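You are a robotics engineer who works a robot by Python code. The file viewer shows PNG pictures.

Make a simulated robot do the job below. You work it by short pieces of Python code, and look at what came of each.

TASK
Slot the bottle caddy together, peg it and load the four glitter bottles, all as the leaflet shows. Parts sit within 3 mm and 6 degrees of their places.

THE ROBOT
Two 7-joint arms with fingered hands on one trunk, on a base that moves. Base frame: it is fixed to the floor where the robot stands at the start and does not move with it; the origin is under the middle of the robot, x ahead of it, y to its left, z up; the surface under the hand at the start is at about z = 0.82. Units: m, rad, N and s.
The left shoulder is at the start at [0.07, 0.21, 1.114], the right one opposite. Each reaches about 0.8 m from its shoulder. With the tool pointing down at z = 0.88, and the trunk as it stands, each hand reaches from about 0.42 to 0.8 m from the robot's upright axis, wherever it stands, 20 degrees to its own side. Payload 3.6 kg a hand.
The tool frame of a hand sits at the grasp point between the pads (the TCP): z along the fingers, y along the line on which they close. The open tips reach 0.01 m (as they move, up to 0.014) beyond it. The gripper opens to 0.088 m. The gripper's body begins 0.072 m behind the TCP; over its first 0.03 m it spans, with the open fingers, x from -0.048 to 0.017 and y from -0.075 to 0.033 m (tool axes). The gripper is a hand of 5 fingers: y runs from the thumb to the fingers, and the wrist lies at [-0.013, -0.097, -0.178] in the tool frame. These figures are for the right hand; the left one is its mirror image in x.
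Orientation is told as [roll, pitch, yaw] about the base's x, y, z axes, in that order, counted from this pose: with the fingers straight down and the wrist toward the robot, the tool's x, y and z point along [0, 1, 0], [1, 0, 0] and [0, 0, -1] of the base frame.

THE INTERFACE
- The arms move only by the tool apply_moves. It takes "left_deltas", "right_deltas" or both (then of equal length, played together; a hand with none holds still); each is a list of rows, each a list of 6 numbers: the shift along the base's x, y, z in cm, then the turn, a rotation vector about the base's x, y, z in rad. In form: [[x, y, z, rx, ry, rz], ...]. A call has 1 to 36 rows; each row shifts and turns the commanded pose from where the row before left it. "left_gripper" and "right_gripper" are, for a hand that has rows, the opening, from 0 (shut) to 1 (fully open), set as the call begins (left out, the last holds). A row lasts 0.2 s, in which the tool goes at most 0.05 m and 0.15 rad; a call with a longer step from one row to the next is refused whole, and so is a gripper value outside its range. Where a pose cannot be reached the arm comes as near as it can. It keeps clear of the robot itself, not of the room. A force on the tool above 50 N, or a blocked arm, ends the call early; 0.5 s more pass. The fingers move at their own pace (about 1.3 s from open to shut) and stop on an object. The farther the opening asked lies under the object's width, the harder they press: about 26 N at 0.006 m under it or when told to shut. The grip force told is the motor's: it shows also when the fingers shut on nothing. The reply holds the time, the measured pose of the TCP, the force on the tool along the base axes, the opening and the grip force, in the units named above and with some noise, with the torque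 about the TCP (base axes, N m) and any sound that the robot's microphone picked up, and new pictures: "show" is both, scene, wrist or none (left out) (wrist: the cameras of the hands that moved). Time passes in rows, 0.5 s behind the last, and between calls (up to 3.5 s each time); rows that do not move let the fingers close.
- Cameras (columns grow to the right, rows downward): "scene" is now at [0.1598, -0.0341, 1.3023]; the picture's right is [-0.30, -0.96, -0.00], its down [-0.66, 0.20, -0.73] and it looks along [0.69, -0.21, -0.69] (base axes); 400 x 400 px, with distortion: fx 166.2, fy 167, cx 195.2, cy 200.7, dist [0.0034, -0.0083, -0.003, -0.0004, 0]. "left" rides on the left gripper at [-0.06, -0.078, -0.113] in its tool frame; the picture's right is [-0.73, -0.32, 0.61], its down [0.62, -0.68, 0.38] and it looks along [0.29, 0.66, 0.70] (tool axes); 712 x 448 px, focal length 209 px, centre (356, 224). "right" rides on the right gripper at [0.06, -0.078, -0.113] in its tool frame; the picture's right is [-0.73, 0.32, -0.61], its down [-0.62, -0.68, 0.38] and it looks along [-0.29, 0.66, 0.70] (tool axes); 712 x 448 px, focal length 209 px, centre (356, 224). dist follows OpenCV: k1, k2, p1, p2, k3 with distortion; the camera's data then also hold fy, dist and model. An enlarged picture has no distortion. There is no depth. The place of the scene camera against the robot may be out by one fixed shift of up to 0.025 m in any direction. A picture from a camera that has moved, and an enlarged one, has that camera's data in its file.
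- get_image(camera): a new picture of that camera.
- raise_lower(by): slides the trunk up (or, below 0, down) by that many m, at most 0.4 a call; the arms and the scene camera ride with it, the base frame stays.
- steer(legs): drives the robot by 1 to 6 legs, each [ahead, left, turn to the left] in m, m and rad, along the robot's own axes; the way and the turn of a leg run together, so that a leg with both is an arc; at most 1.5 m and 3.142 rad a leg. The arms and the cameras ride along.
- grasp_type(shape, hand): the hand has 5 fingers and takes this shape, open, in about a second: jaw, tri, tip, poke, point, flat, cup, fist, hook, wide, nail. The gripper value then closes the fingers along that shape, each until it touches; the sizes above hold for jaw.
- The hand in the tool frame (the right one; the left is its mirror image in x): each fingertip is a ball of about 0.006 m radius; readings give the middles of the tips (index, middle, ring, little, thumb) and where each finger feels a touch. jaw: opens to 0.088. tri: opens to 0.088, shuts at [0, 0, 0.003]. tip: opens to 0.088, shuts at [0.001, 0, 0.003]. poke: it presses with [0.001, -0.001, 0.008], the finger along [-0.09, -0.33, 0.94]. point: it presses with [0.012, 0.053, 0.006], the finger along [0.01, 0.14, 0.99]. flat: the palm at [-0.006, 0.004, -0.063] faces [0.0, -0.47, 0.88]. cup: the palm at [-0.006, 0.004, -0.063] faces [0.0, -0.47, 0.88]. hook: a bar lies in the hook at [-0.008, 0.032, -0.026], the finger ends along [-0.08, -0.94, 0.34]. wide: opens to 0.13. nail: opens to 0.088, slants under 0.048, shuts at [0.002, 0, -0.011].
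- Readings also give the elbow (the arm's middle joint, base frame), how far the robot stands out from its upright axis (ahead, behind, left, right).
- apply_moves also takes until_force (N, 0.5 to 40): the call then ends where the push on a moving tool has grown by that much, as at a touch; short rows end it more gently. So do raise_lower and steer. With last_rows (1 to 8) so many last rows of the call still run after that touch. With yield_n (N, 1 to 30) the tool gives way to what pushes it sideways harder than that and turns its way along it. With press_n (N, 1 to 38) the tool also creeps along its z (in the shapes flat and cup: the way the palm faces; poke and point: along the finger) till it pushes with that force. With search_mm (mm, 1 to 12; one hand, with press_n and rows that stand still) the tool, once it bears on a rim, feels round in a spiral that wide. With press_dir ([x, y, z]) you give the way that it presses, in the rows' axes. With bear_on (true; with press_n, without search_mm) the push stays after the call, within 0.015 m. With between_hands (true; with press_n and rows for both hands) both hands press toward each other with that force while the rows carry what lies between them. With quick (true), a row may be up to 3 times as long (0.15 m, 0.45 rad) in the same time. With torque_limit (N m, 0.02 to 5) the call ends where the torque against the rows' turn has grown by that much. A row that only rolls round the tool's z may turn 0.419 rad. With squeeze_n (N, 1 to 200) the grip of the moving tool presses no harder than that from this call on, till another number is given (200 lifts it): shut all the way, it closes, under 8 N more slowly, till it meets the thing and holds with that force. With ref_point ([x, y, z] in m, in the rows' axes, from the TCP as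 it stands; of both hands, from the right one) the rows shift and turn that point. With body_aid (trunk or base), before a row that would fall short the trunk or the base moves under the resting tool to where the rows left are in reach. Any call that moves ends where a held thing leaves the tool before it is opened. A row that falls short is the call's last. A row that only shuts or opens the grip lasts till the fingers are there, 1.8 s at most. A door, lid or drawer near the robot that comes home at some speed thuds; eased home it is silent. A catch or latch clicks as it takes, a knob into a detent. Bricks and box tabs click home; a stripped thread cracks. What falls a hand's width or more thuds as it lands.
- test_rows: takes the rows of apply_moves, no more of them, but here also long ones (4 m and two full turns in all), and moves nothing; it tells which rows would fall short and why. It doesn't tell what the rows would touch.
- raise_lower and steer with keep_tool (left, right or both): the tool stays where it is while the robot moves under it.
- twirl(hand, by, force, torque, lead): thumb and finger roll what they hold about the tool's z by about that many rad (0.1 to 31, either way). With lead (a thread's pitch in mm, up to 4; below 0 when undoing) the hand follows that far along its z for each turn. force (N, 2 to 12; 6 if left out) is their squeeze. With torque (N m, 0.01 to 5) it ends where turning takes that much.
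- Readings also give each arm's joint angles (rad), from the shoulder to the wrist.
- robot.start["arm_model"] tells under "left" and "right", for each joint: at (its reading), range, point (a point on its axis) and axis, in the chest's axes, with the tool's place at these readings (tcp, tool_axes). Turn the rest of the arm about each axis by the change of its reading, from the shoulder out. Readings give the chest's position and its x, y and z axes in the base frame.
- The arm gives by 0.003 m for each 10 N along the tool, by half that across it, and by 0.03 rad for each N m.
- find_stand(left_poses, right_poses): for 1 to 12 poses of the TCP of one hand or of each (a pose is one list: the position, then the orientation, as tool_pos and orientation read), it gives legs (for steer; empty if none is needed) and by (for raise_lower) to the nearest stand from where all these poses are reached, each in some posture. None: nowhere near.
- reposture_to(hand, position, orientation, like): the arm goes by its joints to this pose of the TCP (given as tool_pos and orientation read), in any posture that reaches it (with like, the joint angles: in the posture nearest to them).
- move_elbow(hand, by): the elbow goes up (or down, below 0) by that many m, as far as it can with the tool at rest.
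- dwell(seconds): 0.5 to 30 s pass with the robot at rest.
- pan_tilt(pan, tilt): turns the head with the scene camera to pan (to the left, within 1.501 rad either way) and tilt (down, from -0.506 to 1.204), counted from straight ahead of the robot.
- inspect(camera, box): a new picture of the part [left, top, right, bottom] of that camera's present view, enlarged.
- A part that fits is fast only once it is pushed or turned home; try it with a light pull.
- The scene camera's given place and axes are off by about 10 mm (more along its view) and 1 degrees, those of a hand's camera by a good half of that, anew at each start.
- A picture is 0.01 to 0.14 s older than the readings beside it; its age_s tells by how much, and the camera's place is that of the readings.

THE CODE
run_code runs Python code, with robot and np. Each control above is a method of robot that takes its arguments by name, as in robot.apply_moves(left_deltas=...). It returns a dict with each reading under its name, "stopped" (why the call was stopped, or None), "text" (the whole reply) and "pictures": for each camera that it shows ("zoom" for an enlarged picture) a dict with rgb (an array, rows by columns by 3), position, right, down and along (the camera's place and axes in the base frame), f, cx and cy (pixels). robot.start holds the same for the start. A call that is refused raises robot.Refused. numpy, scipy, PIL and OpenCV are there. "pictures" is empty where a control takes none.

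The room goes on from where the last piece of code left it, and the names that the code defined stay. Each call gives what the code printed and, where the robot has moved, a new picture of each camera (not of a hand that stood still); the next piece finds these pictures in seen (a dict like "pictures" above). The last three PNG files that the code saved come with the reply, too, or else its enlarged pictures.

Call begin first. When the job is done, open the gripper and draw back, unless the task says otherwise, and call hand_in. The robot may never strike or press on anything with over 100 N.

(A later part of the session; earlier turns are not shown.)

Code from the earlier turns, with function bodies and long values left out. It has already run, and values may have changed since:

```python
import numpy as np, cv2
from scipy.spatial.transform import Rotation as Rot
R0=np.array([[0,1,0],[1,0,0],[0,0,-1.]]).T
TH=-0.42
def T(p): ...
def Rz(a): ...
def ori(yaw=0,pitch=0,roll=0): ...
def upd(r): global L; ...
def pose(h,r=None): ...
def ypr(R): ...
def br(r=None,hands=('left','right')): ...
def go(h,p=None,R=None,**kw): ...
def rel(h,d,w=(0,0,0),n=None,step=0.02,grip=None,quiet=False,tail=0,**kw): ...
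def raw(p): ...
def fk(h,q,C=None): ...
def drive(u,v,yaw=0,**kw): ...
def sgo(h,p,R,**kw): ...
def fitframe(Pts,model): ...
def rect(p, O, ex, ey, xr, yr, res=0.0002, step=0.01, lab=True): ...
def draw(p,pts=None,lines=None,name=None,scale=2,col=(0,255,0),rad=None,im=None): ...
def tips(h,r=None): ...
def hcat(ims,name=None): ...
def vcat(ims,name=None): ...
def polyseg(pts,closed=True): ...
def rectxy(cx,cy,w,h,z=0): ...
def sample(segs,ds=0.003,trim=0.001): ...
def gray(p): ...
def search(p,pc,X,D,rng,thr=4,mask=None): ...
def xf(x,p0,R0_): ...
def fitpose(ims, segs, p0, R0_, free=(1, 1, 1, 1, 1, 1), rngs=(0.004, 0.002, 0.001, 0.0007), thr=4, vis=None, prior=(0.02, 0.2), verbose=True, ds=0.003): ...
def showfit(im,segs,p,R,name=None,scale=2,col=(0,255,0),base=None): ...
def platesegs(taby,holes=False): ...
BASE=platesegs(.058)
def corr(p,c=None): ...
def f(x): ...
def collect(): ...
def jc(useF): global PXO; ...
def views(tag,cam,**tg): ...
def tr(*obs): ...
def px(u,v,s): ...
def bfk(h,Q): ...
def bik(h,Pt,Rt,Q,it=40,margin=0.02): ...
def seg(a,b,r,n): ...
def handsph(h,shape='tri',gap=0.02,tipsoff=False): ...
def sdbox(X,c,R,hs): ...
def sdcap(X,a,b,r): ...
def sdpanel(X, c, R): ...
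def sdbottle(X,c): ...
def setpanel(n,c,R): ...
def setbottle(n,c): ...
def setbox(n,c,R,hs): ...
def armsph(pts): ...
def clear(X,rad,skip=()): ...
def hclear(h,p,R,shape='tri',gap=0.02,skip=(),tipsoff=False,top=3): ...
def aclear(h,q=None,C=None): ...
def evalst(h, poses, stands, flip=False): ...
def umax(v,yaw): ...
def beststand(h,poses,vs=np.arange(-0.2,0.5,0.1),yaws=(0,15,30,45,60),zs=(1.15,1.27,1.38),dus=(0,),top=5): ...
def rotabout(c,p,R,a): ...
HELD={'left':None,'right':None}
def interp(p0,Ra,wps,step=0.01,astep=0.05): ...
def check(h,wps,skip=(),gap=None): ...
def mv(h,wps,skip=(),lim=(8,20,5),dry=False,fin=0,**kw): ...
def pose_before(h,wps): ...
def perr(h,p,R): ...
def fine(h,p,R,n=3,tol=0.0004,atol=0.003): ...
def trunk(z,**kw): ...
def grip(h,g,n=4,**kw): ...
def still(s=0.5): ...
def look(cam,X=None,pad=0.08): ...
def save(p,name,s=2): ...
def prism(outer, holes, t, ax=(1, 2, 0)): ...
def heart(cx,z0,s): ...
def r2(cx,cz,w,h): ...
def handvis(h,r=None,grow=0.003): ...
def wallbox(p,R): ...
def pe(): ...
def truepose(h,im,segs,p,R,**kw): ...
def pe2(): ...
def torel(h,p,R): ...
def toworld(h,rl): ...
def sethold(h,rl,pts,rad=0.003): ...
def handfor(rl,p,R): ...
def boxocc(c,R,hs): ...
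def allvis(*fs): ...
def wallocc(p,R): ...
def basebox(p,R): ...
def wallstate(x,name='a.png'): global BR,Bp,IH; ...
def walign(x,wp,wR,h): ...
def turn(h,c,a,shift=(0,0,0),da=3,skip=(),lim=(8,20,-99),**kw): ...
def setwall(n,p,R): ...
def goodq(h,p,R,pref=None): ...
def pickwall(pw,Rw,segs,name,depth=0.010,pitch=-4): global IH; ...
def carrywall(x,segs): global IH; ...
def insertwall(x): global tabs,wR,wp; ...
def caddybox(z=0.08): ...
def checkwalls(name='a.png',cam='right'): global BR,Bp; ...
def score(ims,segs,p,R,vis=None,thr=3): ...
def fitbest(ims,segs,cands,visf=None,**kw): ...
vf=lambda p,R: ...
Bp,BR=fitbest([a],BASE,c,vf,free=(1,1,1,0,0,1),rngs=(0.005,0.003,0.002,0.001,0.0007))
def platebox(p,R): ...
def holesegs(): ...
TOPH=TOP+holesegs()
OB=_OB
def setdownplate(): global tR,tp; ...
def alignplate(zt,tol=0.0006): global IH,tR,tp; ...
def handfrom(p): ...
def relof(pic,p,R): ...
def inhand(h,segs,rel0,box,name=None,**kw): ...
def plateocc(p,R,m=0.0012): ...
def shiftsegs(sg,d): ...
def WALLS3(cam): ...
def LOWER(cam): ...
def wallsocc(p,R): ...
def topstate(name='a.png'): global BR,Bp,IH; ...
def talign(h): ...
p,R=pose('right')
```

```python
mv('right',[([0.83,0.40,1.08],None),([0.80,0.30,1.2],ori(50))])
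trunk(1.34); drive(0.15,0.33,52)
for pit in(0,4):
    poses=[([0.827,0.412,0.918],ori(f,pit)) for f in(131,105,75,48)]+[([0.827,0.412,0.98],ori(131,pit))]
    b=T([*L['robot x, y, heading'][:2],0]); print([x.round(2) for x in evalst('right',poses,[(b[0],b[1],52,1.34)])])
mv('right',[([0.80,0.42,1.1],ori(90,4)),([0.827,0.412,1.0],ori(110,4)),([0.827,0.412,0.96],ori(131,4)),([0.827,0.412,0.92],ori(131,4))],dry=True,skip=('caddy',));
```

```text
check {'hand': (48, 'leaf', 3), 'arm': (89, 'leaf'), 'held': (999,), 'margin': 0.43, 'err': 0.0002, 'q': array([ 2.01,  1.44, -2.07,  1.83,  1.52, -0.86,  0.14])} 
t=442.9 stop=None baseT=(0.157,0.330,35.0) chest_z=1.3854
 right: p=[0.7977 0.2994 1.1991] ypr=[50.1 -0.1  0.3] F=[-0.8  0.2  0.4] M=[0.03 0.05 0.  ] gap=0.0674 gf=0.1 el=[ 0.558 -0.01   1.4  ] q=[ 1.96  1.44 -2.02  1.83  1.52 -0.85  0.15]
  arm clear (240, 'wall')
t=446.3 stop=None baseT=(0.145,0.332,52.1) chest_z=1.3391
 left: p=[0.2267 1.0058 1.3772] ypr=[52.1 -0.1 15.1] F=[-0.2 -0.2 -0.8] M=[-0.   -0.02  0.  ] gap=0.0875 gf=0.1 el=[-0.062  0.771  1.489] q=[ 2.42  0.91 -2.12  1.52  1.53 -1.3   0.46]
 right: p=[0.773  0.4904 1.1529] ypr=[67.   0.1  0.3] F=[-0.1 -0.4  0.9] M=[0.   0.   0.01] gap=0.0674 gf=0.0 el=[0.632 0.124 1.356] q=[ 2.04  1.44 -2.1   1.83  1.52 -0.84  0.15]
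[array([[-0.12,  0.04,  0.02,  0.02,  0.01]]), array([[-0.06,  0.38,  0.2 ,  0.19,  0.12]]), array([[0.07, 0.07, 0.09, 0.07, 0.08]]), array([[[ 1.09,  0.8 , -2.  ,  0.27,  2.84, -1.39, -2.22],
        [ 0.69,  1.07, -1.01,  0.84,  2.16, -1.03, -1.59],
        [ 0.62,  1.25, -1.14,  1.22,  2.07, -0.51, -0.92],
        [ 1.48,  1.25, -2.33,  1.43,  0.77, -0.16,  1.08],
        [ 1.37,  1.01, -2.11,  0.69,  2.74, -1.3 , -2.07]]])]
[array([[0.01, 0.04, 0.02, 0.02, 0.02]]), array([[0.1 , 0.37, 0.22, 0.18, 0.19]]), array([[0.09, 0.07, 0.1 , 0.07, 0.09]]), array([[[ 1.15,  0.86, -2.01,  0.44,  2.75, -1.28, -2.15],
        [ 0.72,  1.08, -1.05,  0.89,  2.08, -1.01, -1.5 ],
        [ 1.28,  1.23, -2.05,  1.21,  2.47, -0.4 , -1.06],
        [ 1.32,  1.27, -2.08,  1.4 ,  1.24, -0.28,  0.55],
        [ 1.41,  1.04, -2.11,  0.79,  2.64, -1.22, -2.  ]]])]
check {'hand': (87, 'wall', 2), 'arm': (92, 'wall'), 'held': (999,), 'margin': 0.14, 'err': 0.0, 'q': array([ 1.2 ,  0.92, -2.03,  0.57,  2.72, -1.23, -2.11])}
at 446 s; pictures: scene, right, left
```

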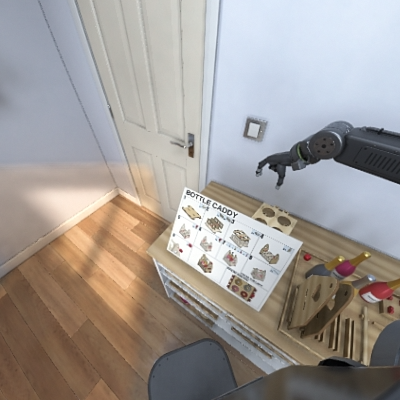

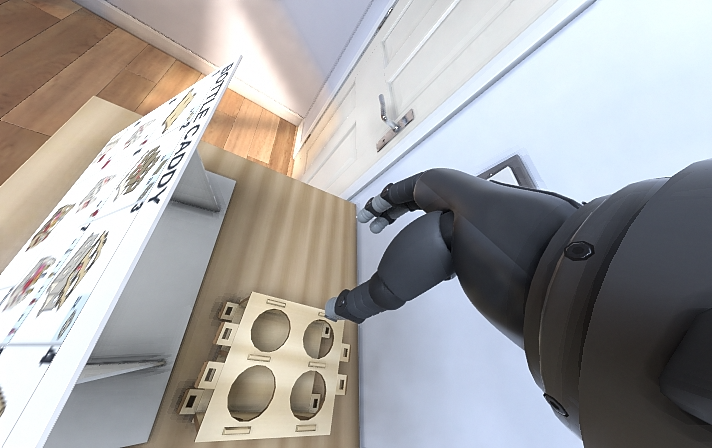

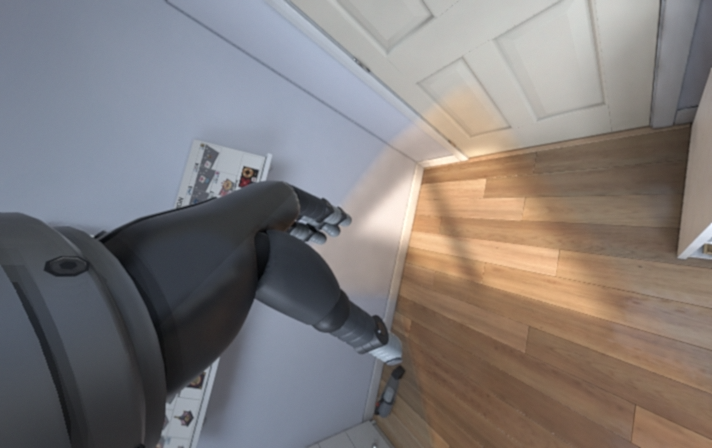

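```python
Tp,TR=Bp+[0,0,0.076],BR.copy()
TOPS=TOPH[24:]   # without the slots, which the tabs now fill
def fittop(name=None,cam='right',wide=False,free=(1,1,1,1,1,1)):
    global Tp,TR
    a=look(cam,platebox(Tp,TR),pad=0.05); hv=handvis(cam) if cam!='scene' else None
    if wide: Tp,TR=fitbest([a],TOPS,[(Tp+[du,dv,0],Rz(y)@TR) for y in(-9,-6,-3,0,3,6,9) for du,dv in[(0,0),(.005,0),(-.005,0),(0,.005),(0,-.005)]],lambda p,R:hv,free=(1,1,1,0,0,1),ds=0.006)
    Tp,TR=fitpose([a],TOPS,Tp,TR,vis=hv,free=free,verbose=False); s=score([a],TOPS,Tp,TR,hv)
    if name: showfit(a,TOPS,Tp,TR,name)
    rl=relof(a,Tp,TR) if cam!='scene' else None
    print(' top',s,Tp.round(4),np.degrees(Rot.from_matrix(TR).as_euler('xyz'))[::-1].round(1),'' if rl is None else (rl[0]*1000).round(1)); return rl,s
mv('right',[([0.80,0.42,1.1],ori(90,2)),([0.827,0.412,1.0],ori(110,2)),([0.827,0.412,0.945],ori(127,2))],skip=('caddy',))
rl,s=fittop('a.png')
go('right',Tp+[0,0,0.004],ori(127,2),step=0.006,until_force=3)
rl,s=fittop('a.png')
```

```text
check {'hand': (87, 'wall', 2), 'arm': (93, 'wall'), 'held': (999,), 'margin': 0.13, 'err': 0.0, 'q': array([ 1.29,  1.01, -2.07,  0.72,  2.73, -1.18, -2.03])} 
t=449.7 stop=None baseT=(0.145,0.332,52.1) chest_z=1.3373
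 right: p=[0.8272 0.4138 0.9451] ypr=[127.1   1.7  -0.3] F=[-0.1  0.3 -0.2] M=[0.02 0.03 0.  ] gap=0.0674 gf=0.0 el=[0.655 0.234 1.266] q=[ 1.21  1.04 -1.85  0.74  2.57 -1.2  -1.97]
  arm clear (91, 'wall')
 top (361, 377) [0.8282 0.4096 0.9146] [82.7 -0.1  0. ] [ 2.  -0.9 30. ]
t=452.0 stop=None baseT=(0.145,0.332,52.1) chest_z=1.3373
 right: p=[0.8275 0.4087 0.9206] ypr=[127.2   2.    0.3] F=[-0.3 -0.3  0.3] M=[0.02 0.01 0.01] gap=0.0674 gf=0.0 el=[0.653 0.254 1.243] q=[ 1.12  0.96 -1.81  0.58  2.6  -1.23 -2.04]
 top (349, 381) [0.8267 0.4092 0.9145] [82.7 -0.   0. ] [0.3 1.8 4. ]
at 452 s; pictures: scene, right, a.png
```

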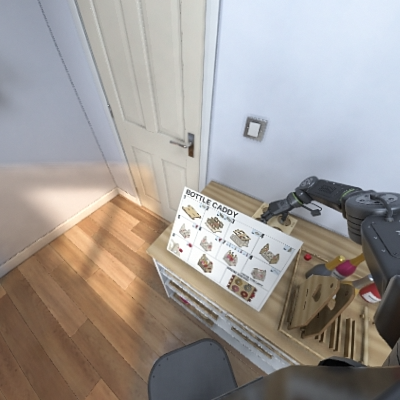

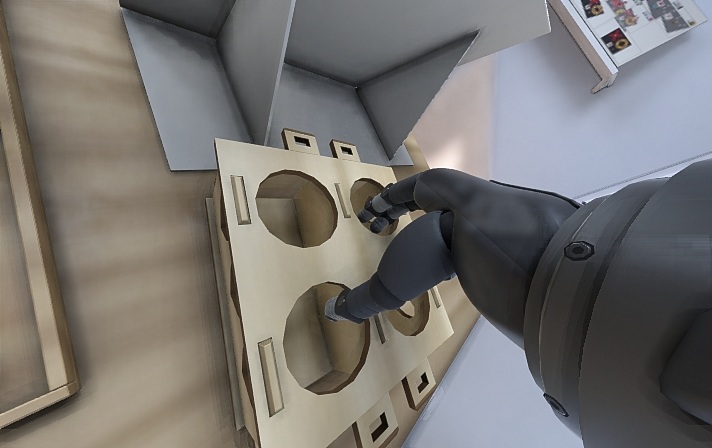

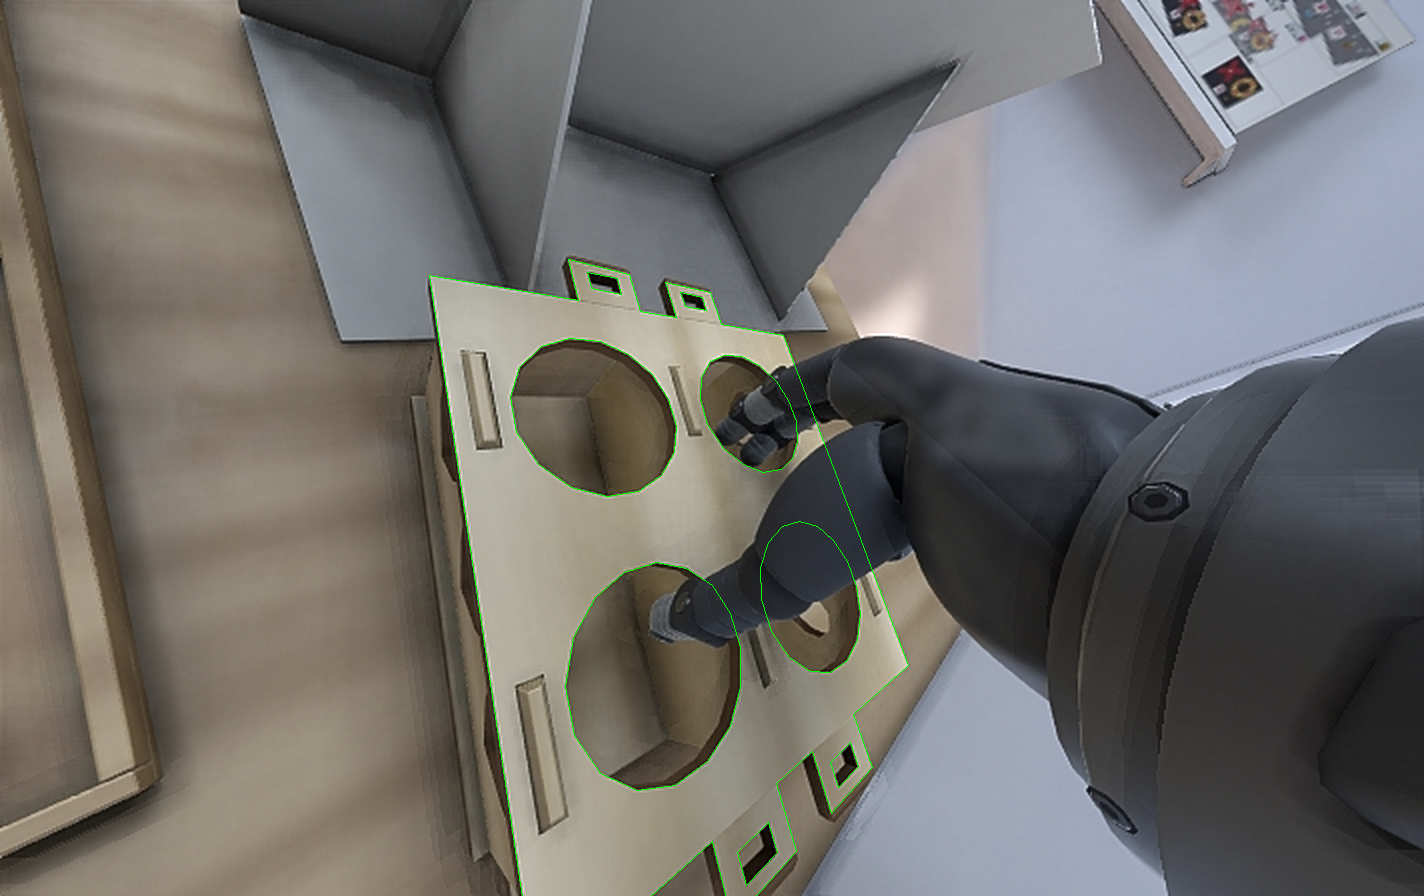

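```python
grip('right',0.45,n=6,squeeze_n=6)
rl,s=fittop()
def turnby(a,ctr=None,z=0.9146,da=2.0):
    global Tp,TR,rl
    sh=np.zeros(3) if ctr is None else np.r_[np.clip((np.array(ctr)-Tp[:2])*0.5,-0.006,0.006),0]
    sh[2]=np.clip(z-Tp[2],-0.002,0.0)
    turn('right',Tp,a,shift=sh,da=da,skip=('caddy','EL','ER'),until_force=8)
    Tp,TR=toworld('right',rl); rl,s=fittop('a.png')
    if s[0]<0.7*s[1]: rl,s=fittop('a.png',wide=True)
turnby(-15)
```

```text
t=453.9 stop=None baseT=(0.145,0.332,52.1) chest_z=1.3373
 right: p=[0.8273 0.4086 0.9207] ypr=[127.2   2.    0.3] F=[-0.6  0.3 -0.1] M=[-0.03  0.03  0.04] gap=0.0485 gf=5.6 el=[0.653 0.254 1.243] q=[ 1.12  0.96 -1.81  0.58  2.6  -1.23 -2.04]
  | left_mean force: [0.06, -0.06, -0.14]
  | right_mean force: [-0.8, 0.44, 0.0]
  | right_touch: [[0.0069, 0.0238, 0.0038], [-0.0089, 0.0276, 0.0032], -, -, [0.0, -0.027, 0.0032]]
 top (346, 386) [0.8276 0.4063 0.9146] [82.9  0.   0. ] [ 1.1 -1.1  4.1]
check {'hand': (88, 'wall', 2), 'arm': (91, 'wall'), 'held': (999,), 'margin': 0.21, 'err': 0.0002, 'q': array([ 1.13,  1.08, -1.82,  0.82,  2.63, -0.99, -1.81])} 
t=456.0 stop=None baseT=(0.145,0.332,52.1) chest_z=1.3377
 right: p=[0.8291 0.4095 0.92  ] ypr=[112.4   2.3   0.3] F=[ 0.1 -0.4  0.3] M=[ 0.   -0.01  0.17] gap=0.0497 gf=6.1 el=[0.65  0.215 1.251] q=[ 1.03  1.09 -1.62  0.82  2.48 -1.02 -1.76]
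  | right_touch: [[0.0066, 0.0227, 0.004], [-0.0083, 0.0268, 0.0032], -, -, [-0.0002, -0.028, 0.0029]]
  arm clear (96, 'endB')
 top (348, 385) [0.8296 0.4066 0.9146] [71.1  0.  -0.1] [ 0.1 -1.7  4.2]
at 456 s; pictures: scene, right, a.png
```

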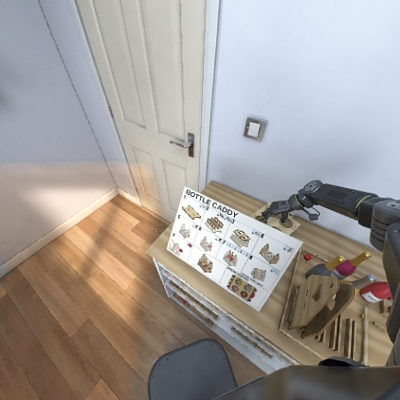

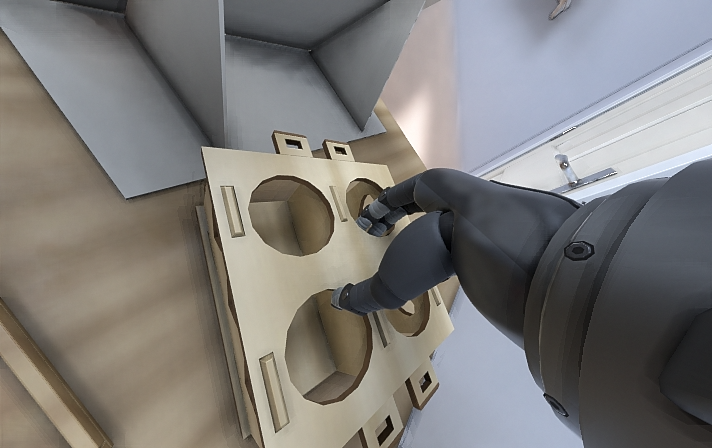

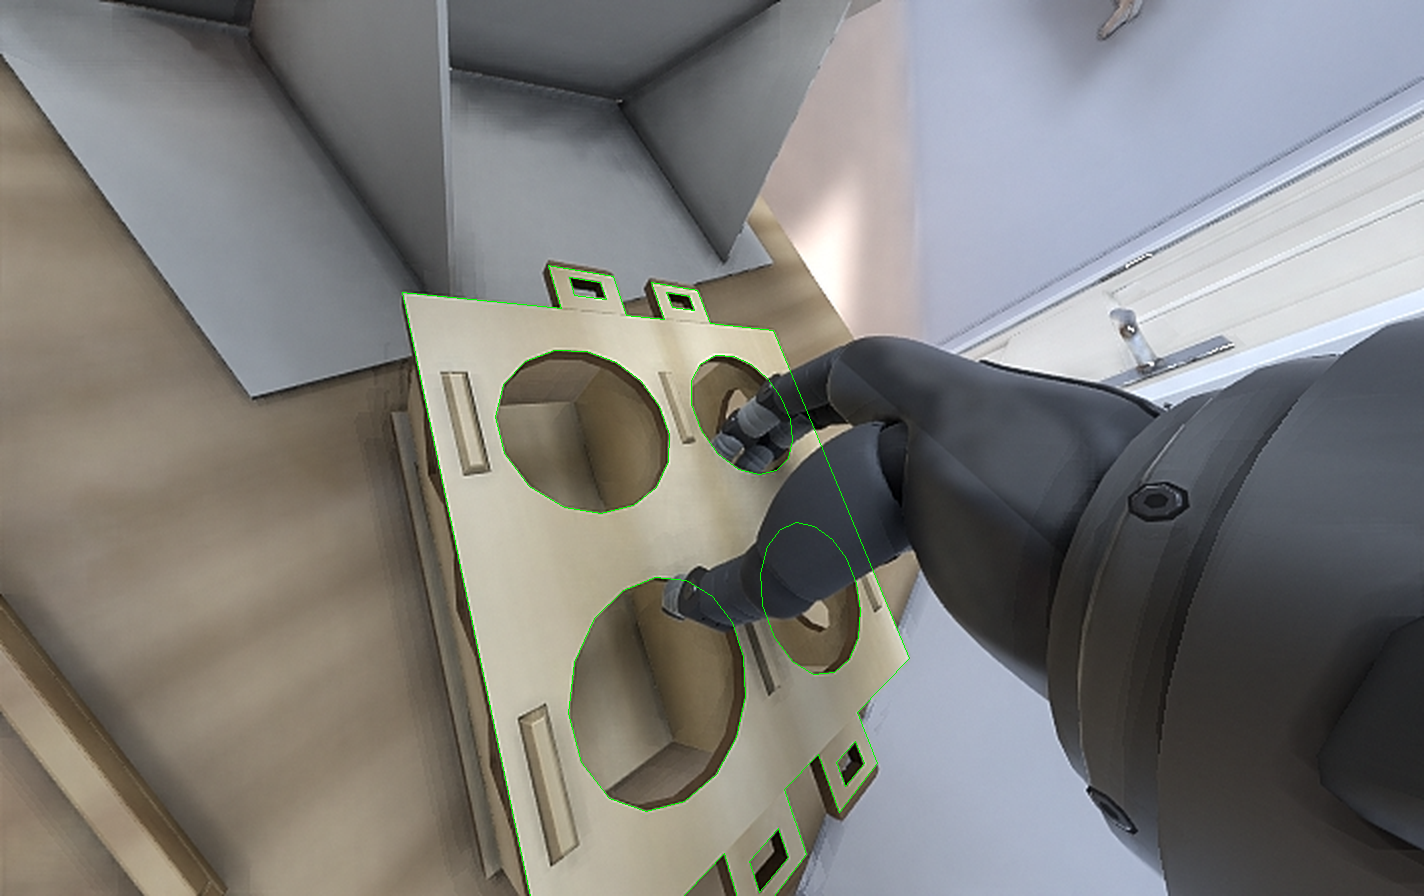

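```python
_OB=dict(OB)
def setcaddy(p,R,ends=(1,-1)):
    setbox('caddy',np.array(p)+[0,0,0.03],R,[.08,.085,.048])
    for s,n in((1,'EL'),(-1,'ER')):
        if s in ends: setpanel(n,np.array(p)+R@[0,s*.088,-.023],R)
        else: OB.pop(n,None)
for n in('endA','endB'): OB.pop(n)
def pegpose(c,psi,x,z,al,pit=0,out=0.0):
    R=Rz(psi)@ori(0,pit,al); X=np.array([c[0],c[1],0])+Rz(psi)@[x,-0.0953-out,z]
    return X-R@[0,0,0.007],R
for drop in[(),('silver',),('silver','gold','pink')]:
    for n in drop: OB.pop(n,None)
    for cu,cv,psi in[(.82,.41,0),(.84,.44,0),(.85,.47,0),(.83,.43,15)]:
        setcaddy([cu,cv,.84],Rz(psi),()); poses=[pegpose((cu,cv),psi,x,z,al) for x,z,al in[(-.058,.853,25),(.058,.853,38),(-.022,.929,25),(.022,.929,25)]]
        print(drop,cu,cv,psi,[hclear('right',p,R,'tip',0.02,skip=('caddy','table'))[0] for p,R in poses],end=' ')
        beststand('right',poses,vs=np.arange(0.1,0.5,0.1),yaws=(0,15,30),zs=(1.15,1.25,1.34),top=1)
OB=_OB
```

```text
() 0.82 0.41 0 [(17, 'silver', 1), (-9, 'silver', 2), (29, 'silver', 0), (45, 'silver', 1)] (np.float64(0.16), 0.1, 30, 1.15) margin [0.38 0.4  0.51 0.6 ] clear [ 23. -15.  52.  49.] score -15.0
() 0.84 0.44 0 [(24, 'silver', 2), (17, 'silver', 2), (48, 'leaf', 2), (63, 'silver', 2)] (np.float64(0.153), 0.4, 30, 1.34) margin [0.33 0.12 0.32 0.38] clear [28. -9. 51. 66.] score -9.0
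() 0.85 0.47 0 [(15, 'strut', 3), (42, 'silver', 2), (38, 'leaf', 2), (78, 'leaf', 2)] (np.float64(0.156), 0.3, 30, 1.25) margin [0.54 0.03 0.48 0.58] clear [32.  2. 41. 59.] score 2.0
() 0.83 0.43 15 [(-28, 'silver', 2), (45, 'pink', 2), (48, 'silver', 2), (70, 'silver', 2)] (np.float64(0.158), 0.2, 30, 1.15) margin [0.32 0.42 0.56 0.66] clear [-25.  -4.  51.  55.] score -25.0
('silver',) 0.82 0.41 0 [(33, 'leaf', 3), (14, 'pink', 2), (31, 'leaf', 3), (75, 'leaf', 3)] (np.float64(0.153), 0.4, 30, 1.34) margin [0.46 0.35 0.22 0.28] clear [62. 17. 65. 89.] score 17.0
('silver',) 0.84 0.44 0 [(32, 'strut', 3), (42, 'pink', 2), (48, 'leaf', 2), (82, 'leaf', 2)] (np.float64(0.171), 0.4, 15, 1.25) margin [0.56 0.35 0.54 0.64] clear [45. 33. 51. 80.] score 33.0
('silver',) 0.85 0.47 0 [(15, 'strut', 3), (73, 'pink', 2), (38, 'leaf', 2), (78, 'leaf', 2)] (np.float64(0.199), 0.4, 0, 1.15) margin [0.53 0.43 0.63 0.63] clear [32. 40. 41. 66.] score 32.0
('silver',) 0.83 0.43 15 [(46, 'tray', 38), (45, 'pink', 2), (68, 'leaf', 3), (90, 'pink', 2)] (np.float64(0.156), 0.3, 30, 1.25) margin [0.32 0.26 0.38 0.51] clear [33. 19. 71. 72.] score 19.0
('silver', 'gold', 'pink') 0.82 0.41 0 [(33, 'leaf', 3), (50, 'tray', 17), (31, 'leaf', 3), (75, 'leaf', 3)] (np.float64(0.16), 0.1, 30, 1.15) margin [0.51 0.72 0.51 0.6 ] clear [62. 55. 65. 89.] score 50.0
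('silver', 'gold', 'pink') 0.84 0.44 0 [(32, 'strut', 3), (67, 'tray', 6), (48, 'leaf', 2), (82, 'leaf', 2)] (np.float64(0.158), 0.2, 30, 1.15) margin [0.49 0.74 0.56 0.51] clear [45. 77. 51. 85.] score 45.0
('silver', 'gold', 'pink') 0.85 0.47 0 [(15, 'strut', 3), (78, 'tray', 6), (38, 'leaf', 2), (78, 'leaf', 2)] (np.float64(0.158), 0.2, 30, 1.15) margin [0.54 0.71 0.44 0.52] clear [32. 92. 41. 79.] score 32.0
('silver', 'gold', 'pink') 0.83 0.43 15 [(46, 'tray', 38), (66, 'wall', 11), (68, 'leaf', 3), (103, 'wall', 34)] (np.float64(0.158), 0.2, 30, 1.15) margin [0.54 0.52 0.54 0.66] clear [ 89.  74. 105. 111.] score 50.0
at 456 s; pictures: none, as the robot has not moved
```

```python
setbox('caddy',Bp+[0,0,0.03],BR,[.08,.085,.048])
for i in range(3): turnby(-18,(0.835,0.425))
```

```text
check {'hand': (90, 'table', 29), 'arm': (97, 'endB'), 'held': (999,), 'margin': 0.38, 'err': 0.0002, 'q': array([ 1.04,  1.18, -1.66,  1.02,  2.47, -0.74, -1.44])} 
t=458.5 stop=None baseT=(0.145,0.332,52.1) chest_z=1.3377
 right: p=[0.8315 0.4139 0.9193] ypr=[94.   1.9  0.3] F=[ 0.8 -0.5 -0.1] M=[0.06 0.01 0.15] gap=0.0486 gf=6.4 el=[0.648 0.188 1.258] q=[ 1.02  1.18 -1.63  1.02  2.46 -0.74 -1.44]
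  | right_touch: [[0.0064, 0.0224, 0.0038], [-0.0094, 0.0273, 0.0042], -, -, [0.0009, -0.0277, 0.0031]]
  arm clear (105, 'endB')
 top (348, 388) [0.8328 0.4122 0.9151] [51.9 -0.   0. ] [ 0.5 -1.6  4.3]
check {'hand': (77, 'leaf', 3), 'arm': (100, 'leaf'), 'held': (999,), 'margin': 0.41, 'err': 0.0002, 'q': array([ 1.09,  1.24, -1.75,  1.2 ,  2.33, -0.45, -1.01])} 
t=461.4 stop=None baseT=(0.145,0.332,52.1) chest_z=1.3377
 right: p=[0.8338 0.4214 0.9195] ypr=[76.1  2.1  0.3] F=[-0.3 -0.7  0.3] M=[ 0.08 -0.03  0.17] gap=0.0474 gf=5.9 el=[0.646 0.171 1.274] q=[ 1.08  1.24 -1.73  1.19  2.31 -0.46 -1.  ]
  | right_touch: [[0.0066, 0.0227, 0.0037], [-0.0086, 0.0271, 0.0039], -, -, [-0.0004, -0.0286, 0.0018]]
  arm clear (100, 'leaf')
 top (351, 389) [0.8331 0.4187 0.9159] [35.5 -0.1  0. ] [-0.  -1.8  3.9]
check {'hand': (65, 'leaf', 3), 'arm': (86, 'leaf'), 'held': (999,), 'margin': 0.44, 'err': 0.0002, 'q': array([ 1.35,  1.24, -2.12,  1.33,  1.86, -0.21, -0.19])} 
t=463.8 stop=None baseT=(0.145,0.332,52.1) chest_z=1.3375
 right: p=[0.8368 0.4229 0.9193] ypr=[58.4  2.2  0.2] F=[-0.2 -0.4  1.3] M=[-0.04  0.01  0.17] gap=0.0493 gf=5.2 el=[0.655 0.177 1.297] q=[ 1.38  1.24 -2.15  1.33  1.89 -0.21 -0.21]
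  | right_touch: [[0.0066, 0.0223, 0.0029], [-0.0091, 0.0273, 0.005], -, -, [0.001, -0.0287, 0.0027]]
  arm clear (86, 'leaf')
 top (349, 386) [0.8334 0.4218 0.915 ] [18.7 -0.1 -0. ] [ 0.6 -2.2  3.4]
at 464 s; pictures: scene, right, a.png
```

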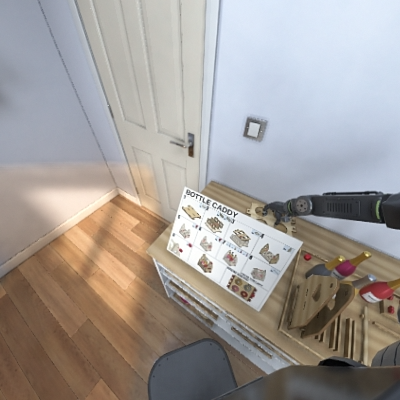

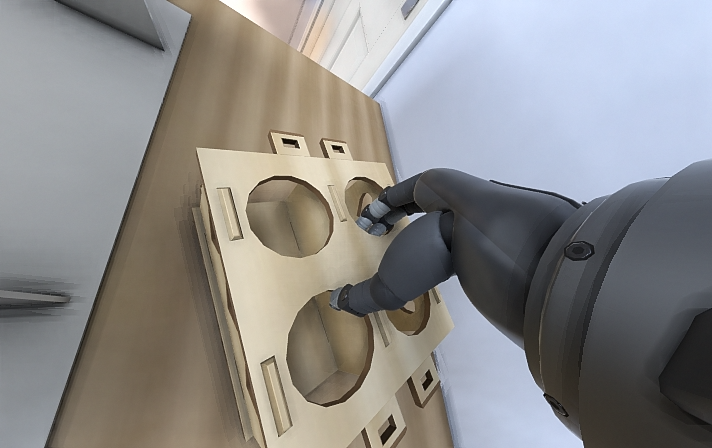

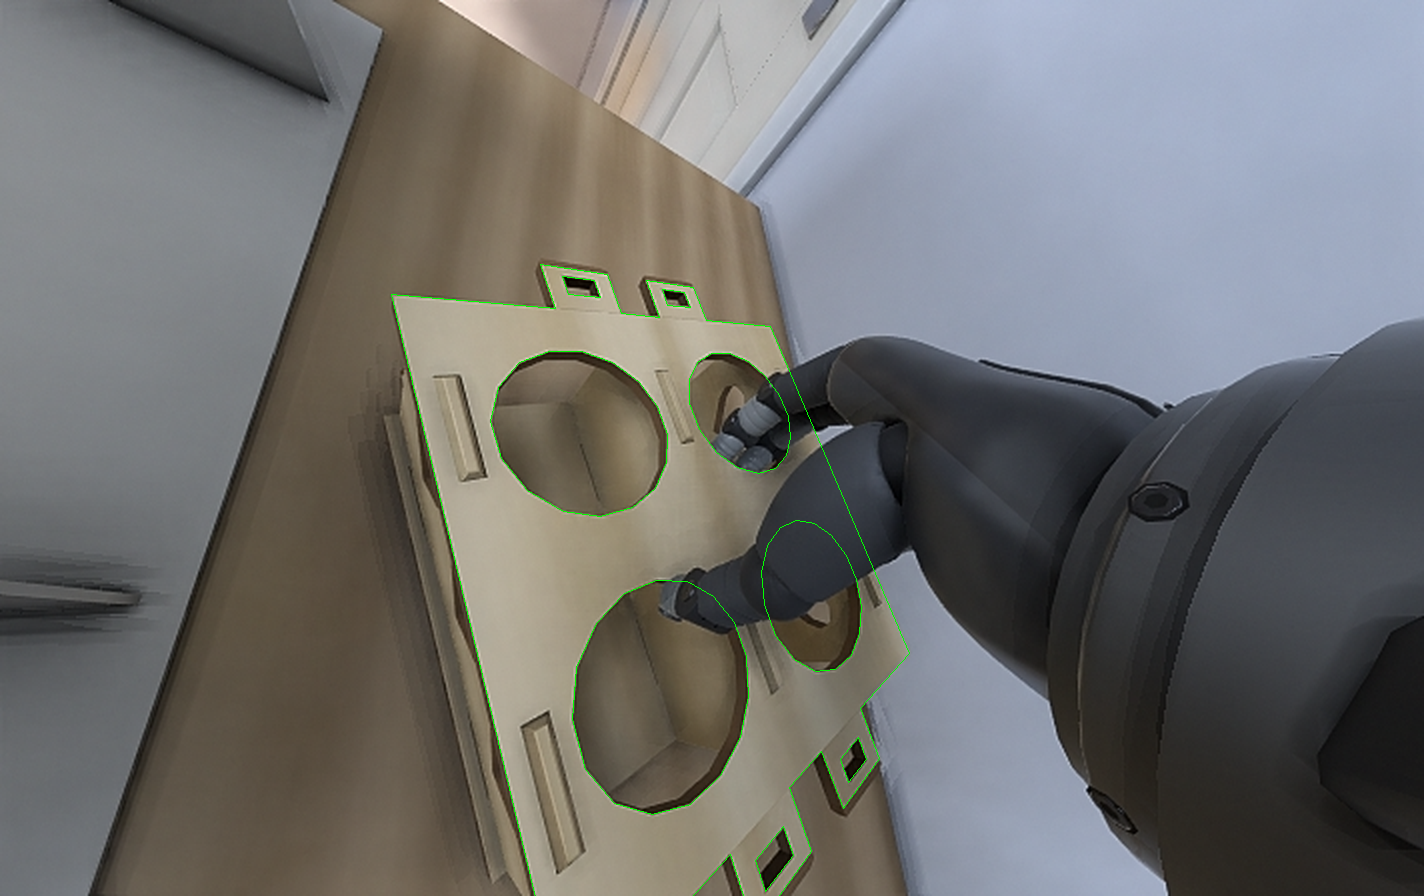

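```python
turnby(-16,(0.835,0.425),da=1.2)
grip('right',0.72,n=6,quiet=True); rl,s=fittop()
Bp,BR=Tp-[0,0,0.076],Rz(ypr(TR@R0)[0]); setcaddy(Bp,BR,())
p,R=pose('right'); mv('right',[(p+[0,0,0.05],None),([0.85,0.34,1.1],ori(60))],skip=('caddy',))
def checkcaddy(name='a.png',cam='right',extra=None):
    global Bp,BR,Tp,TR
    a=look(cam,caddybox(),pad=0.04); hv=handvis(cam) if cam!='scene' else (lambda pc,X:np.ones(len(X),bool))
    if extra: hv=allvis(hv,extra)
    Tp,TR=fitpose([a],TOPS,Tp,TR,vis=hv); vis=allvis(hv,plateocc(Tp,TR),wallsocc(Bp,BR))
    Bp,BR=fitpose([a],BASE,Bp,BR,vis=vis,free=(1,1,1,0,0,1),rngs=(0.004,0.003,0.002,0.001,0.0007),ds=0.002)
    im=showfit(a,TOPS,Tp,TR); Xl,_=sample(BASE,0.002); X=Bp+Xl@BR.T; draw(a,X[vis(corr(a),X)],name=name,im=im,col=(255,255,0),rad=0.0002)
    print('top in base frame',((BR.T@(Tp-Bp))*1000).round(1))
checkcaddy()
```

```text
check {'hand': (62, 'leaf', 3), 'arm': (70, 'leaf'), 'held': (999,), 'margin': 0.18, 'err': 0.0002, 'q': array([ 1.39,  1.24, -2.16,  1.42,  0.94, -0.3 ,  0.96])} 
t=467.1 stop=None baseT=(0.145,0.332,52.1) chest_z=1.3417
 right: p=[0.8372 0.4247 0.9186] ypr=[42.3  2.2  0.4] F=[ 0.  -0.3  1.1] M=[-0.01  0.03  0.17] gap=0.0496 gf=5.9 el=[0.648 0.169 1.292] q=[ 1.23  1.26 -1.95  1.41  0.96 -0.34  0.87]
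  | right_touch: [[0.0074, 0.0219, 0.0025], [-0.01, 0.0282, 0.0036], -, -, [0.0015, -0.0289, 0.0029]]
  arm clear (69, 'leaf')
 top (348, 386) [0.8344 0.4228 0.9148] [2.4 0.1 0. ] [ 0.8 -2.2  3.1]
 top (350, 383) [0.8342 0.4229 0.9156] [ 2.4 -0.   0.1] [ 1.3 -2.5  2.9]
check {'hand': (54, 'leaf', 3), 'arm': (74, 'leaf'), 'held': (999,), 'margin': 0.62, 'err': 0.0002, 'q': array([ 1.58,  1.7 , -1.78,  1.6 ,  1.77, -0.76, -0.34])} 
t=471.5 stop=None baseT=(0.145,0.332,52.1) chest_z=1.336
 right: p=[0.8506 0.3398 1.0978] ypr=[59.7 -0.2 -0.4] F=[-0.2 -0.2  0.8] M=[ 0.01 -0.02 -0.02] gap=0.0656 gf=0.2 el=[0.592 0.059 1.334] q=[ 1.52  1.7  -1.72  1.61  1.76 -0.75 -0.32]
  arm clear (175, 'wall')
 fit p [0.8336 0.4232 0.9148] ypr [ 2.37 -0.   -0.11] n [(490, 490)] med 0.039 sd [0.03 0.04 0.1  0.05 0.06 0.02]
 fit p [0.8334 0.4232 0.8382] ypr [2.87 0.   0.  ] n [(212, 636)] med 0.073 sd [0.04 0.06 0.14 0.02]
top in base frame [ 0.2  0.  76.6]
at 472 s; pictures: scene, right, a.png
```

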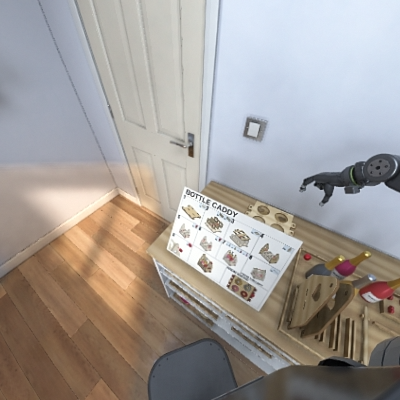

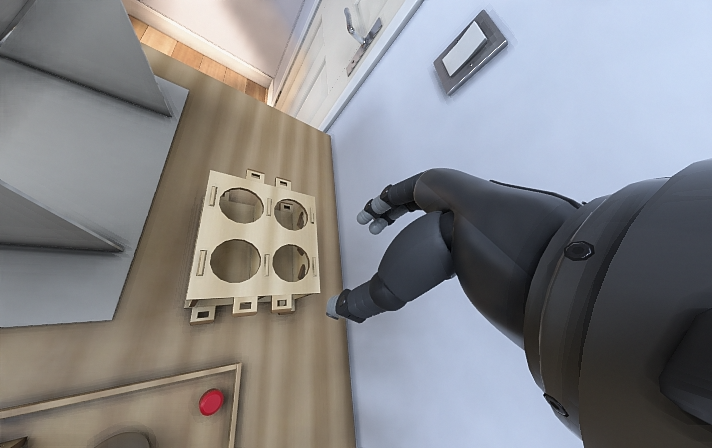

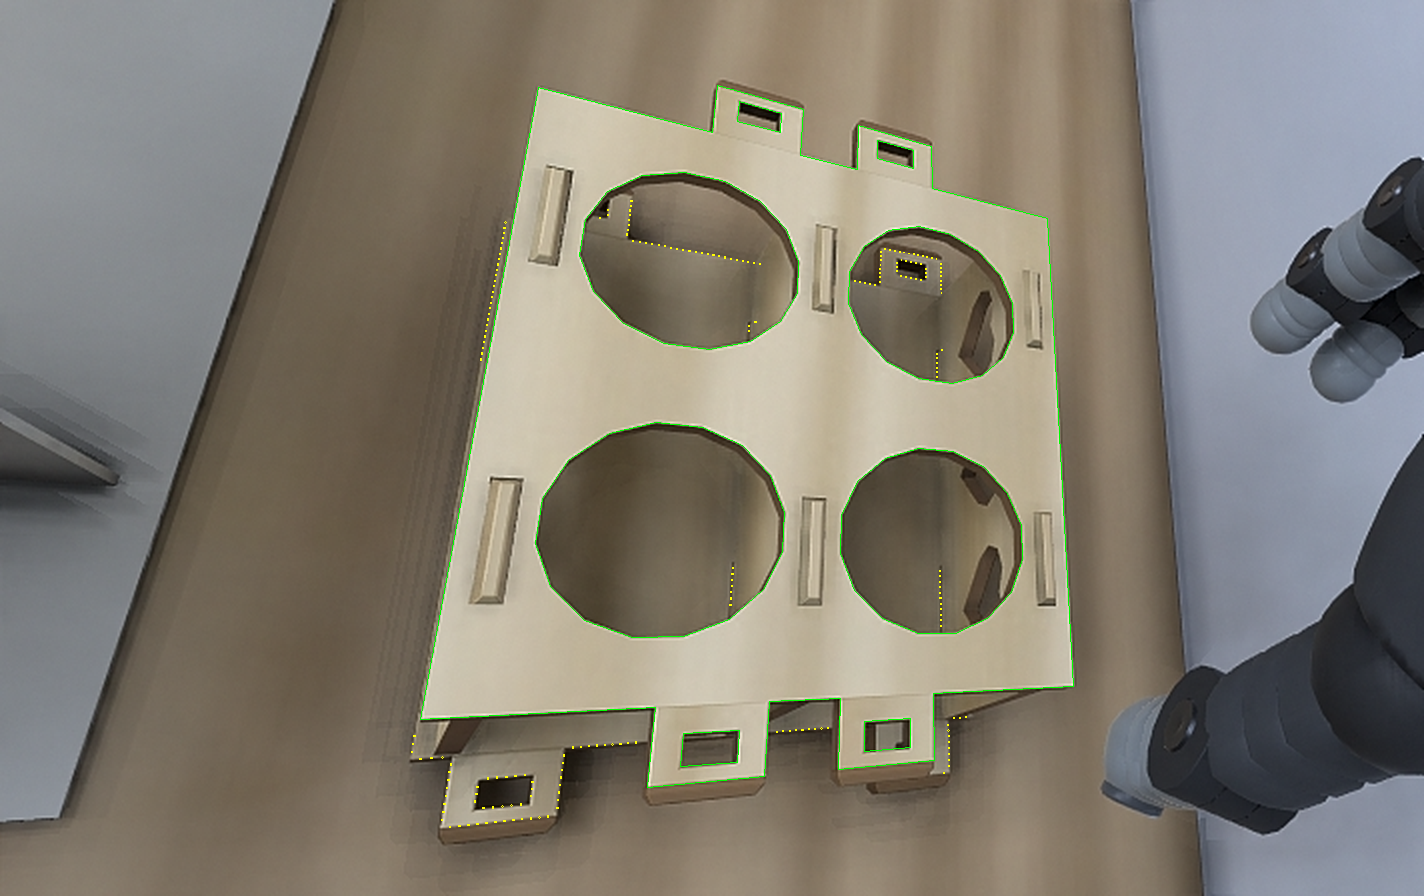

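```python
BR=Rz(2.6); Bp=np.array([0.8335,0.4232,0.839])
poses=[([0.588,0.185,1.06],ori(91,-4)),([0.588,0.185,1.27],ori(80,-4)),([0.80,0.2,1.27],ori(80,-4)),([0.83,0.53,1.27],ori(85,-4)),([0.83,0.535,1.055],ori(92,-4)),([0.838,0.31,1.055],ori(92,-4))]
st,Q=beststand('right',poses,vs=np.arange(0.2,0.6,0.05),yaws=(0,10,20,30,40),zs=(1.27,1.34,1.395),top=4); print(Q.round(2))
st,Q=beststand('right',poses[:2],vs=np.arange(0.1,0.6,0.05),yaws=(0,10,20,30),zs=(1.27,1.34,1.395),dus=(0,.08,.16),top=3); print(Q.round(2))
st,Q=beststand('right',poses[3:5],vs=np.arange(0.2,0.7,0.05),yaws=(10,20,30,40,50),zs=(1.27,1.34,1.395),top=3); print(Q.round(2))
st,Q=beststand('right',poses[5:]+[([0.838,0.31,1.27],ori(92,-4))],vs=np.arange(0.1,0.6,0.05),yaws=(10,20,30,40,50),zs=(1.27,1.34,1.395),top=3); print(Q.round(2))
```

```text
(np.float64(0.178), 0.45, 10, 1.34) margin [-0.16 -0.23  0.04  0.22  0.1   0.18] clear [145. 304. 195. 148. 134. 131.] score -23.0
(np.float64(0.177), 0.5, 10, 1.34) margin [-0.21 -0.34  0.02  0.21  0.32  0.08] clear [145. 312. 196. 148. 134. 131.] score -34.0
(np.float64(0.164), 0.4, 20, 1.34) margin [-0.33 -0.4   0.12  0.28  0.26  0.31] clear [145. 287. 195. 148. 134. 131.] score -40.0
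(np.float64(0.164), 0.4, 20, 1.27) margin [-0.4  -0.41  0.02  0.11  0.38  0.25] clear [145. 266. 195. 148. 120. 131.] score -41.0
[[ 1.31  1.61 -1.68  1.96  2.19 -0.97 -1.4 ]
 [ 1.78  1.68 -1.42  2.04  2.24 -1.39 -0.8 ]
 [ 2.    0.98 -1.98  1.07  2.46 -1.37 -1.21]
 [ 1.8   0.24 -1.73  0.73  2.34 -1.19 -0.9 ]
 [ 1.39  0.1  -1.67  0.44  2.31 -1.1  -1.33]
 [ 1.42  0.6  -1.73  0.69  2.43 -1.24 -1.57]]
(np.float64(0.025), 0.15, 10, 1.34) margin [0.55 0.5 ] clear [145. 338.] score 50.0
(np.float64(0.011), 0.1, 20, 1.34) margin [0.62 0.53] clear [145. 338.] score 50.0
(np.float64(0.024), 0.2, 10, 1.395) margin [0.58 0.56] clear [145. 338.] score 50.0
[[ 1.35  0.61 -1.58  1.39  1.94 -0.86 -0.85]
 [ 1.96  0.64 -1.83  1.52  2.2  -0.91 -0.5 ]]
(np.float64(0.149), 0.35, 40, 1.395) margin [0.5  0.52] clear [148. 134.] score 50.0
(np.float64(0.148), 0.4, 40, 1.395) margin [0.43 0.56] clear [148. 134.] score 43.0
(np.float64(0.152), 0.45, 30, 1.395) margin [0.43 0.53] clear [148. 134.] score 43.0
[[ 1.89  0.89 -1.98  1.18  2.26 -0.92 -0.71]
 [ 1.21  0.74 -1.48  0.86  2.13 -0.85 -1.13]]
(np.float64(0.154), 0.15, 40, 1.395) margin [0.56 0.39] clear [131. 131.] score 39.0
(np.float64(0.155), 0.1, 50, 1.395) margin [0.5  0.39] clear [131. 131.] score 39.0
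(np.float64(0.155), 0.1, 40, 1.395) margin [0.41 0.38] clear [131. 131.] score 38.0
[[ 1.2   0.81 -1.49  0.91  2.16 -0.85 -1.16]
 [ 1.86  0.91 -1.95  1.11  2.34 -1.03 -0.9 ]]
at 472 s; pictures: none, as the robot has not moved
```

```python
def bodyspheres():
    Xs=[];rs=[];nm=[]
    for h in('left','right'):
        p,R=pose(h); sh=L[h+'_shape']; S=handsph(h,sh if sh in('tip','nail','tri','jaw') else 'jaw',L[h+'_finger_gap'])
        if HELD[h] is not None: S=np.vstack([S,HELD[h]])
        X,rad=armsph(fk(h,L[h+'_joint angles'])[2][None]); Xs+=[p+S[:,:3]@R.T,X[0]]; rs+=[S[:,3],rad]
    return np.vstack(Xs),np.concatenate(rs)
def where():
    b=L['robot x, y, heading']; bt=T([b[0],b[1],0]); return bt[0],bt[1],np.degrees(b[2]-TH)
def ride(u,v,yaw,z=None,lim=0.03,dry=False):
    u0,v0,y0=where(); z0=L['chest position'][2]; z=z0 if z is None else z
    X,rad=bodyspheres(); Xl=(X-[u0,v0,z0])@Rz(y0); best=None
    for order in(('z','t','r'),('z','r','t'),('t','r','z'),('r','t','z')):
        s=np.array([u0,v0,y0,z0]); m=(9,''); 
        for o in order:
            e=s.copy()
            if o=='t': e[:2]=u,v
            if o=='r': e[2]=yaw
            if o=='z': e[3]=z
            for t in np.linspace(0,1,25):
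                c=s+(e-s)*t; b,wn=clear((Xl@Rz(c[2]).T+[c[0],c[1],c[3]])[None],rad); m=min(m,(min(float(b[0]),0.12),wn[0]))
                if c[0]>umax(c[1],c[2])+0.016: m=min(m,(0.0,'cabinet'))
            s=e
        if best is None or m[0]>best[0][0]+0.005: best=(m,order)
    print('ride',best)
    if dry: return
    if best[0][0]<lim: raise RuntimeError('ride not made')
    for o in best[1]:
        if o=='z' and abs(z-L['chest position'][2])>0.008: r=trunk(z)
        elif o=='t':
            a,b,c=where(); d=Rz(-c)@[u-a,v-b,0]
            if np.linalg.norm(d)<0.005: continue
            r=upd(robot.steer(legs=[[float(d[0]),float(d[1]),0]]))
        elif o=='r':
            if abs(yaw-where()[2])<1: continue
            r=upd(robot.steer(legs=[[0,0,float(np.radians(yaw-where()[2]))]]))
        else: continue
        if r['stopped']: br(r); raise RuntimeError('stopped')
    br(None,'right')
mv('right',([0.84,0.42,1.22],ori(90,-4)))
ride(0.025,0.15,10,1.34)
```

```text
check {'hand': (125, 'wall', 11), 'arm': (132, 'wall'), 'held': (999,), 'margin': 0.2, 'err': 0.0, 'q': array([ 1.7 ,  1.47, -1.54,  1.37,  2.05, -1.21, -0.81])} 
t=473.2 stop=None baseT=(0.145,0.332,52.1) chest_z=1.3427
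 right: p=[0.8395 0.4184 1.2198] ypr=[90.  -3.8  0.3] F=[-0.4  0.4  0.3] M=[-0.01  0.02  0.  ] gap=0.0656 gf=0.0 el=[0.63  0.119 1.353] q=[ 1.66  1.47 -1.51  1.38  2.05 -1.21 -0.81]
  arm clear (133, 'wall')
ride ((0.12, 'endA'), ('z', 't', 'r'))
t=477.9 stop=None baseT=(0.026,0.149,10.1) chest_z=1.342
 right: p=[ 0.599  -0.2493  1.2211] ypr=[48.1 -4.   0.3] F=[ 0.6 -0.5  0.2] M=[ 0.01  0.03 -0.02] gap=0.0656 gf=0.0 el=[ 0.244 -0.332  1.352] q=[ 1.66  1.47 -1.51  1.38  2.05 -1.21 -0.81]
at 478 s; pictures: scene, right, left
```

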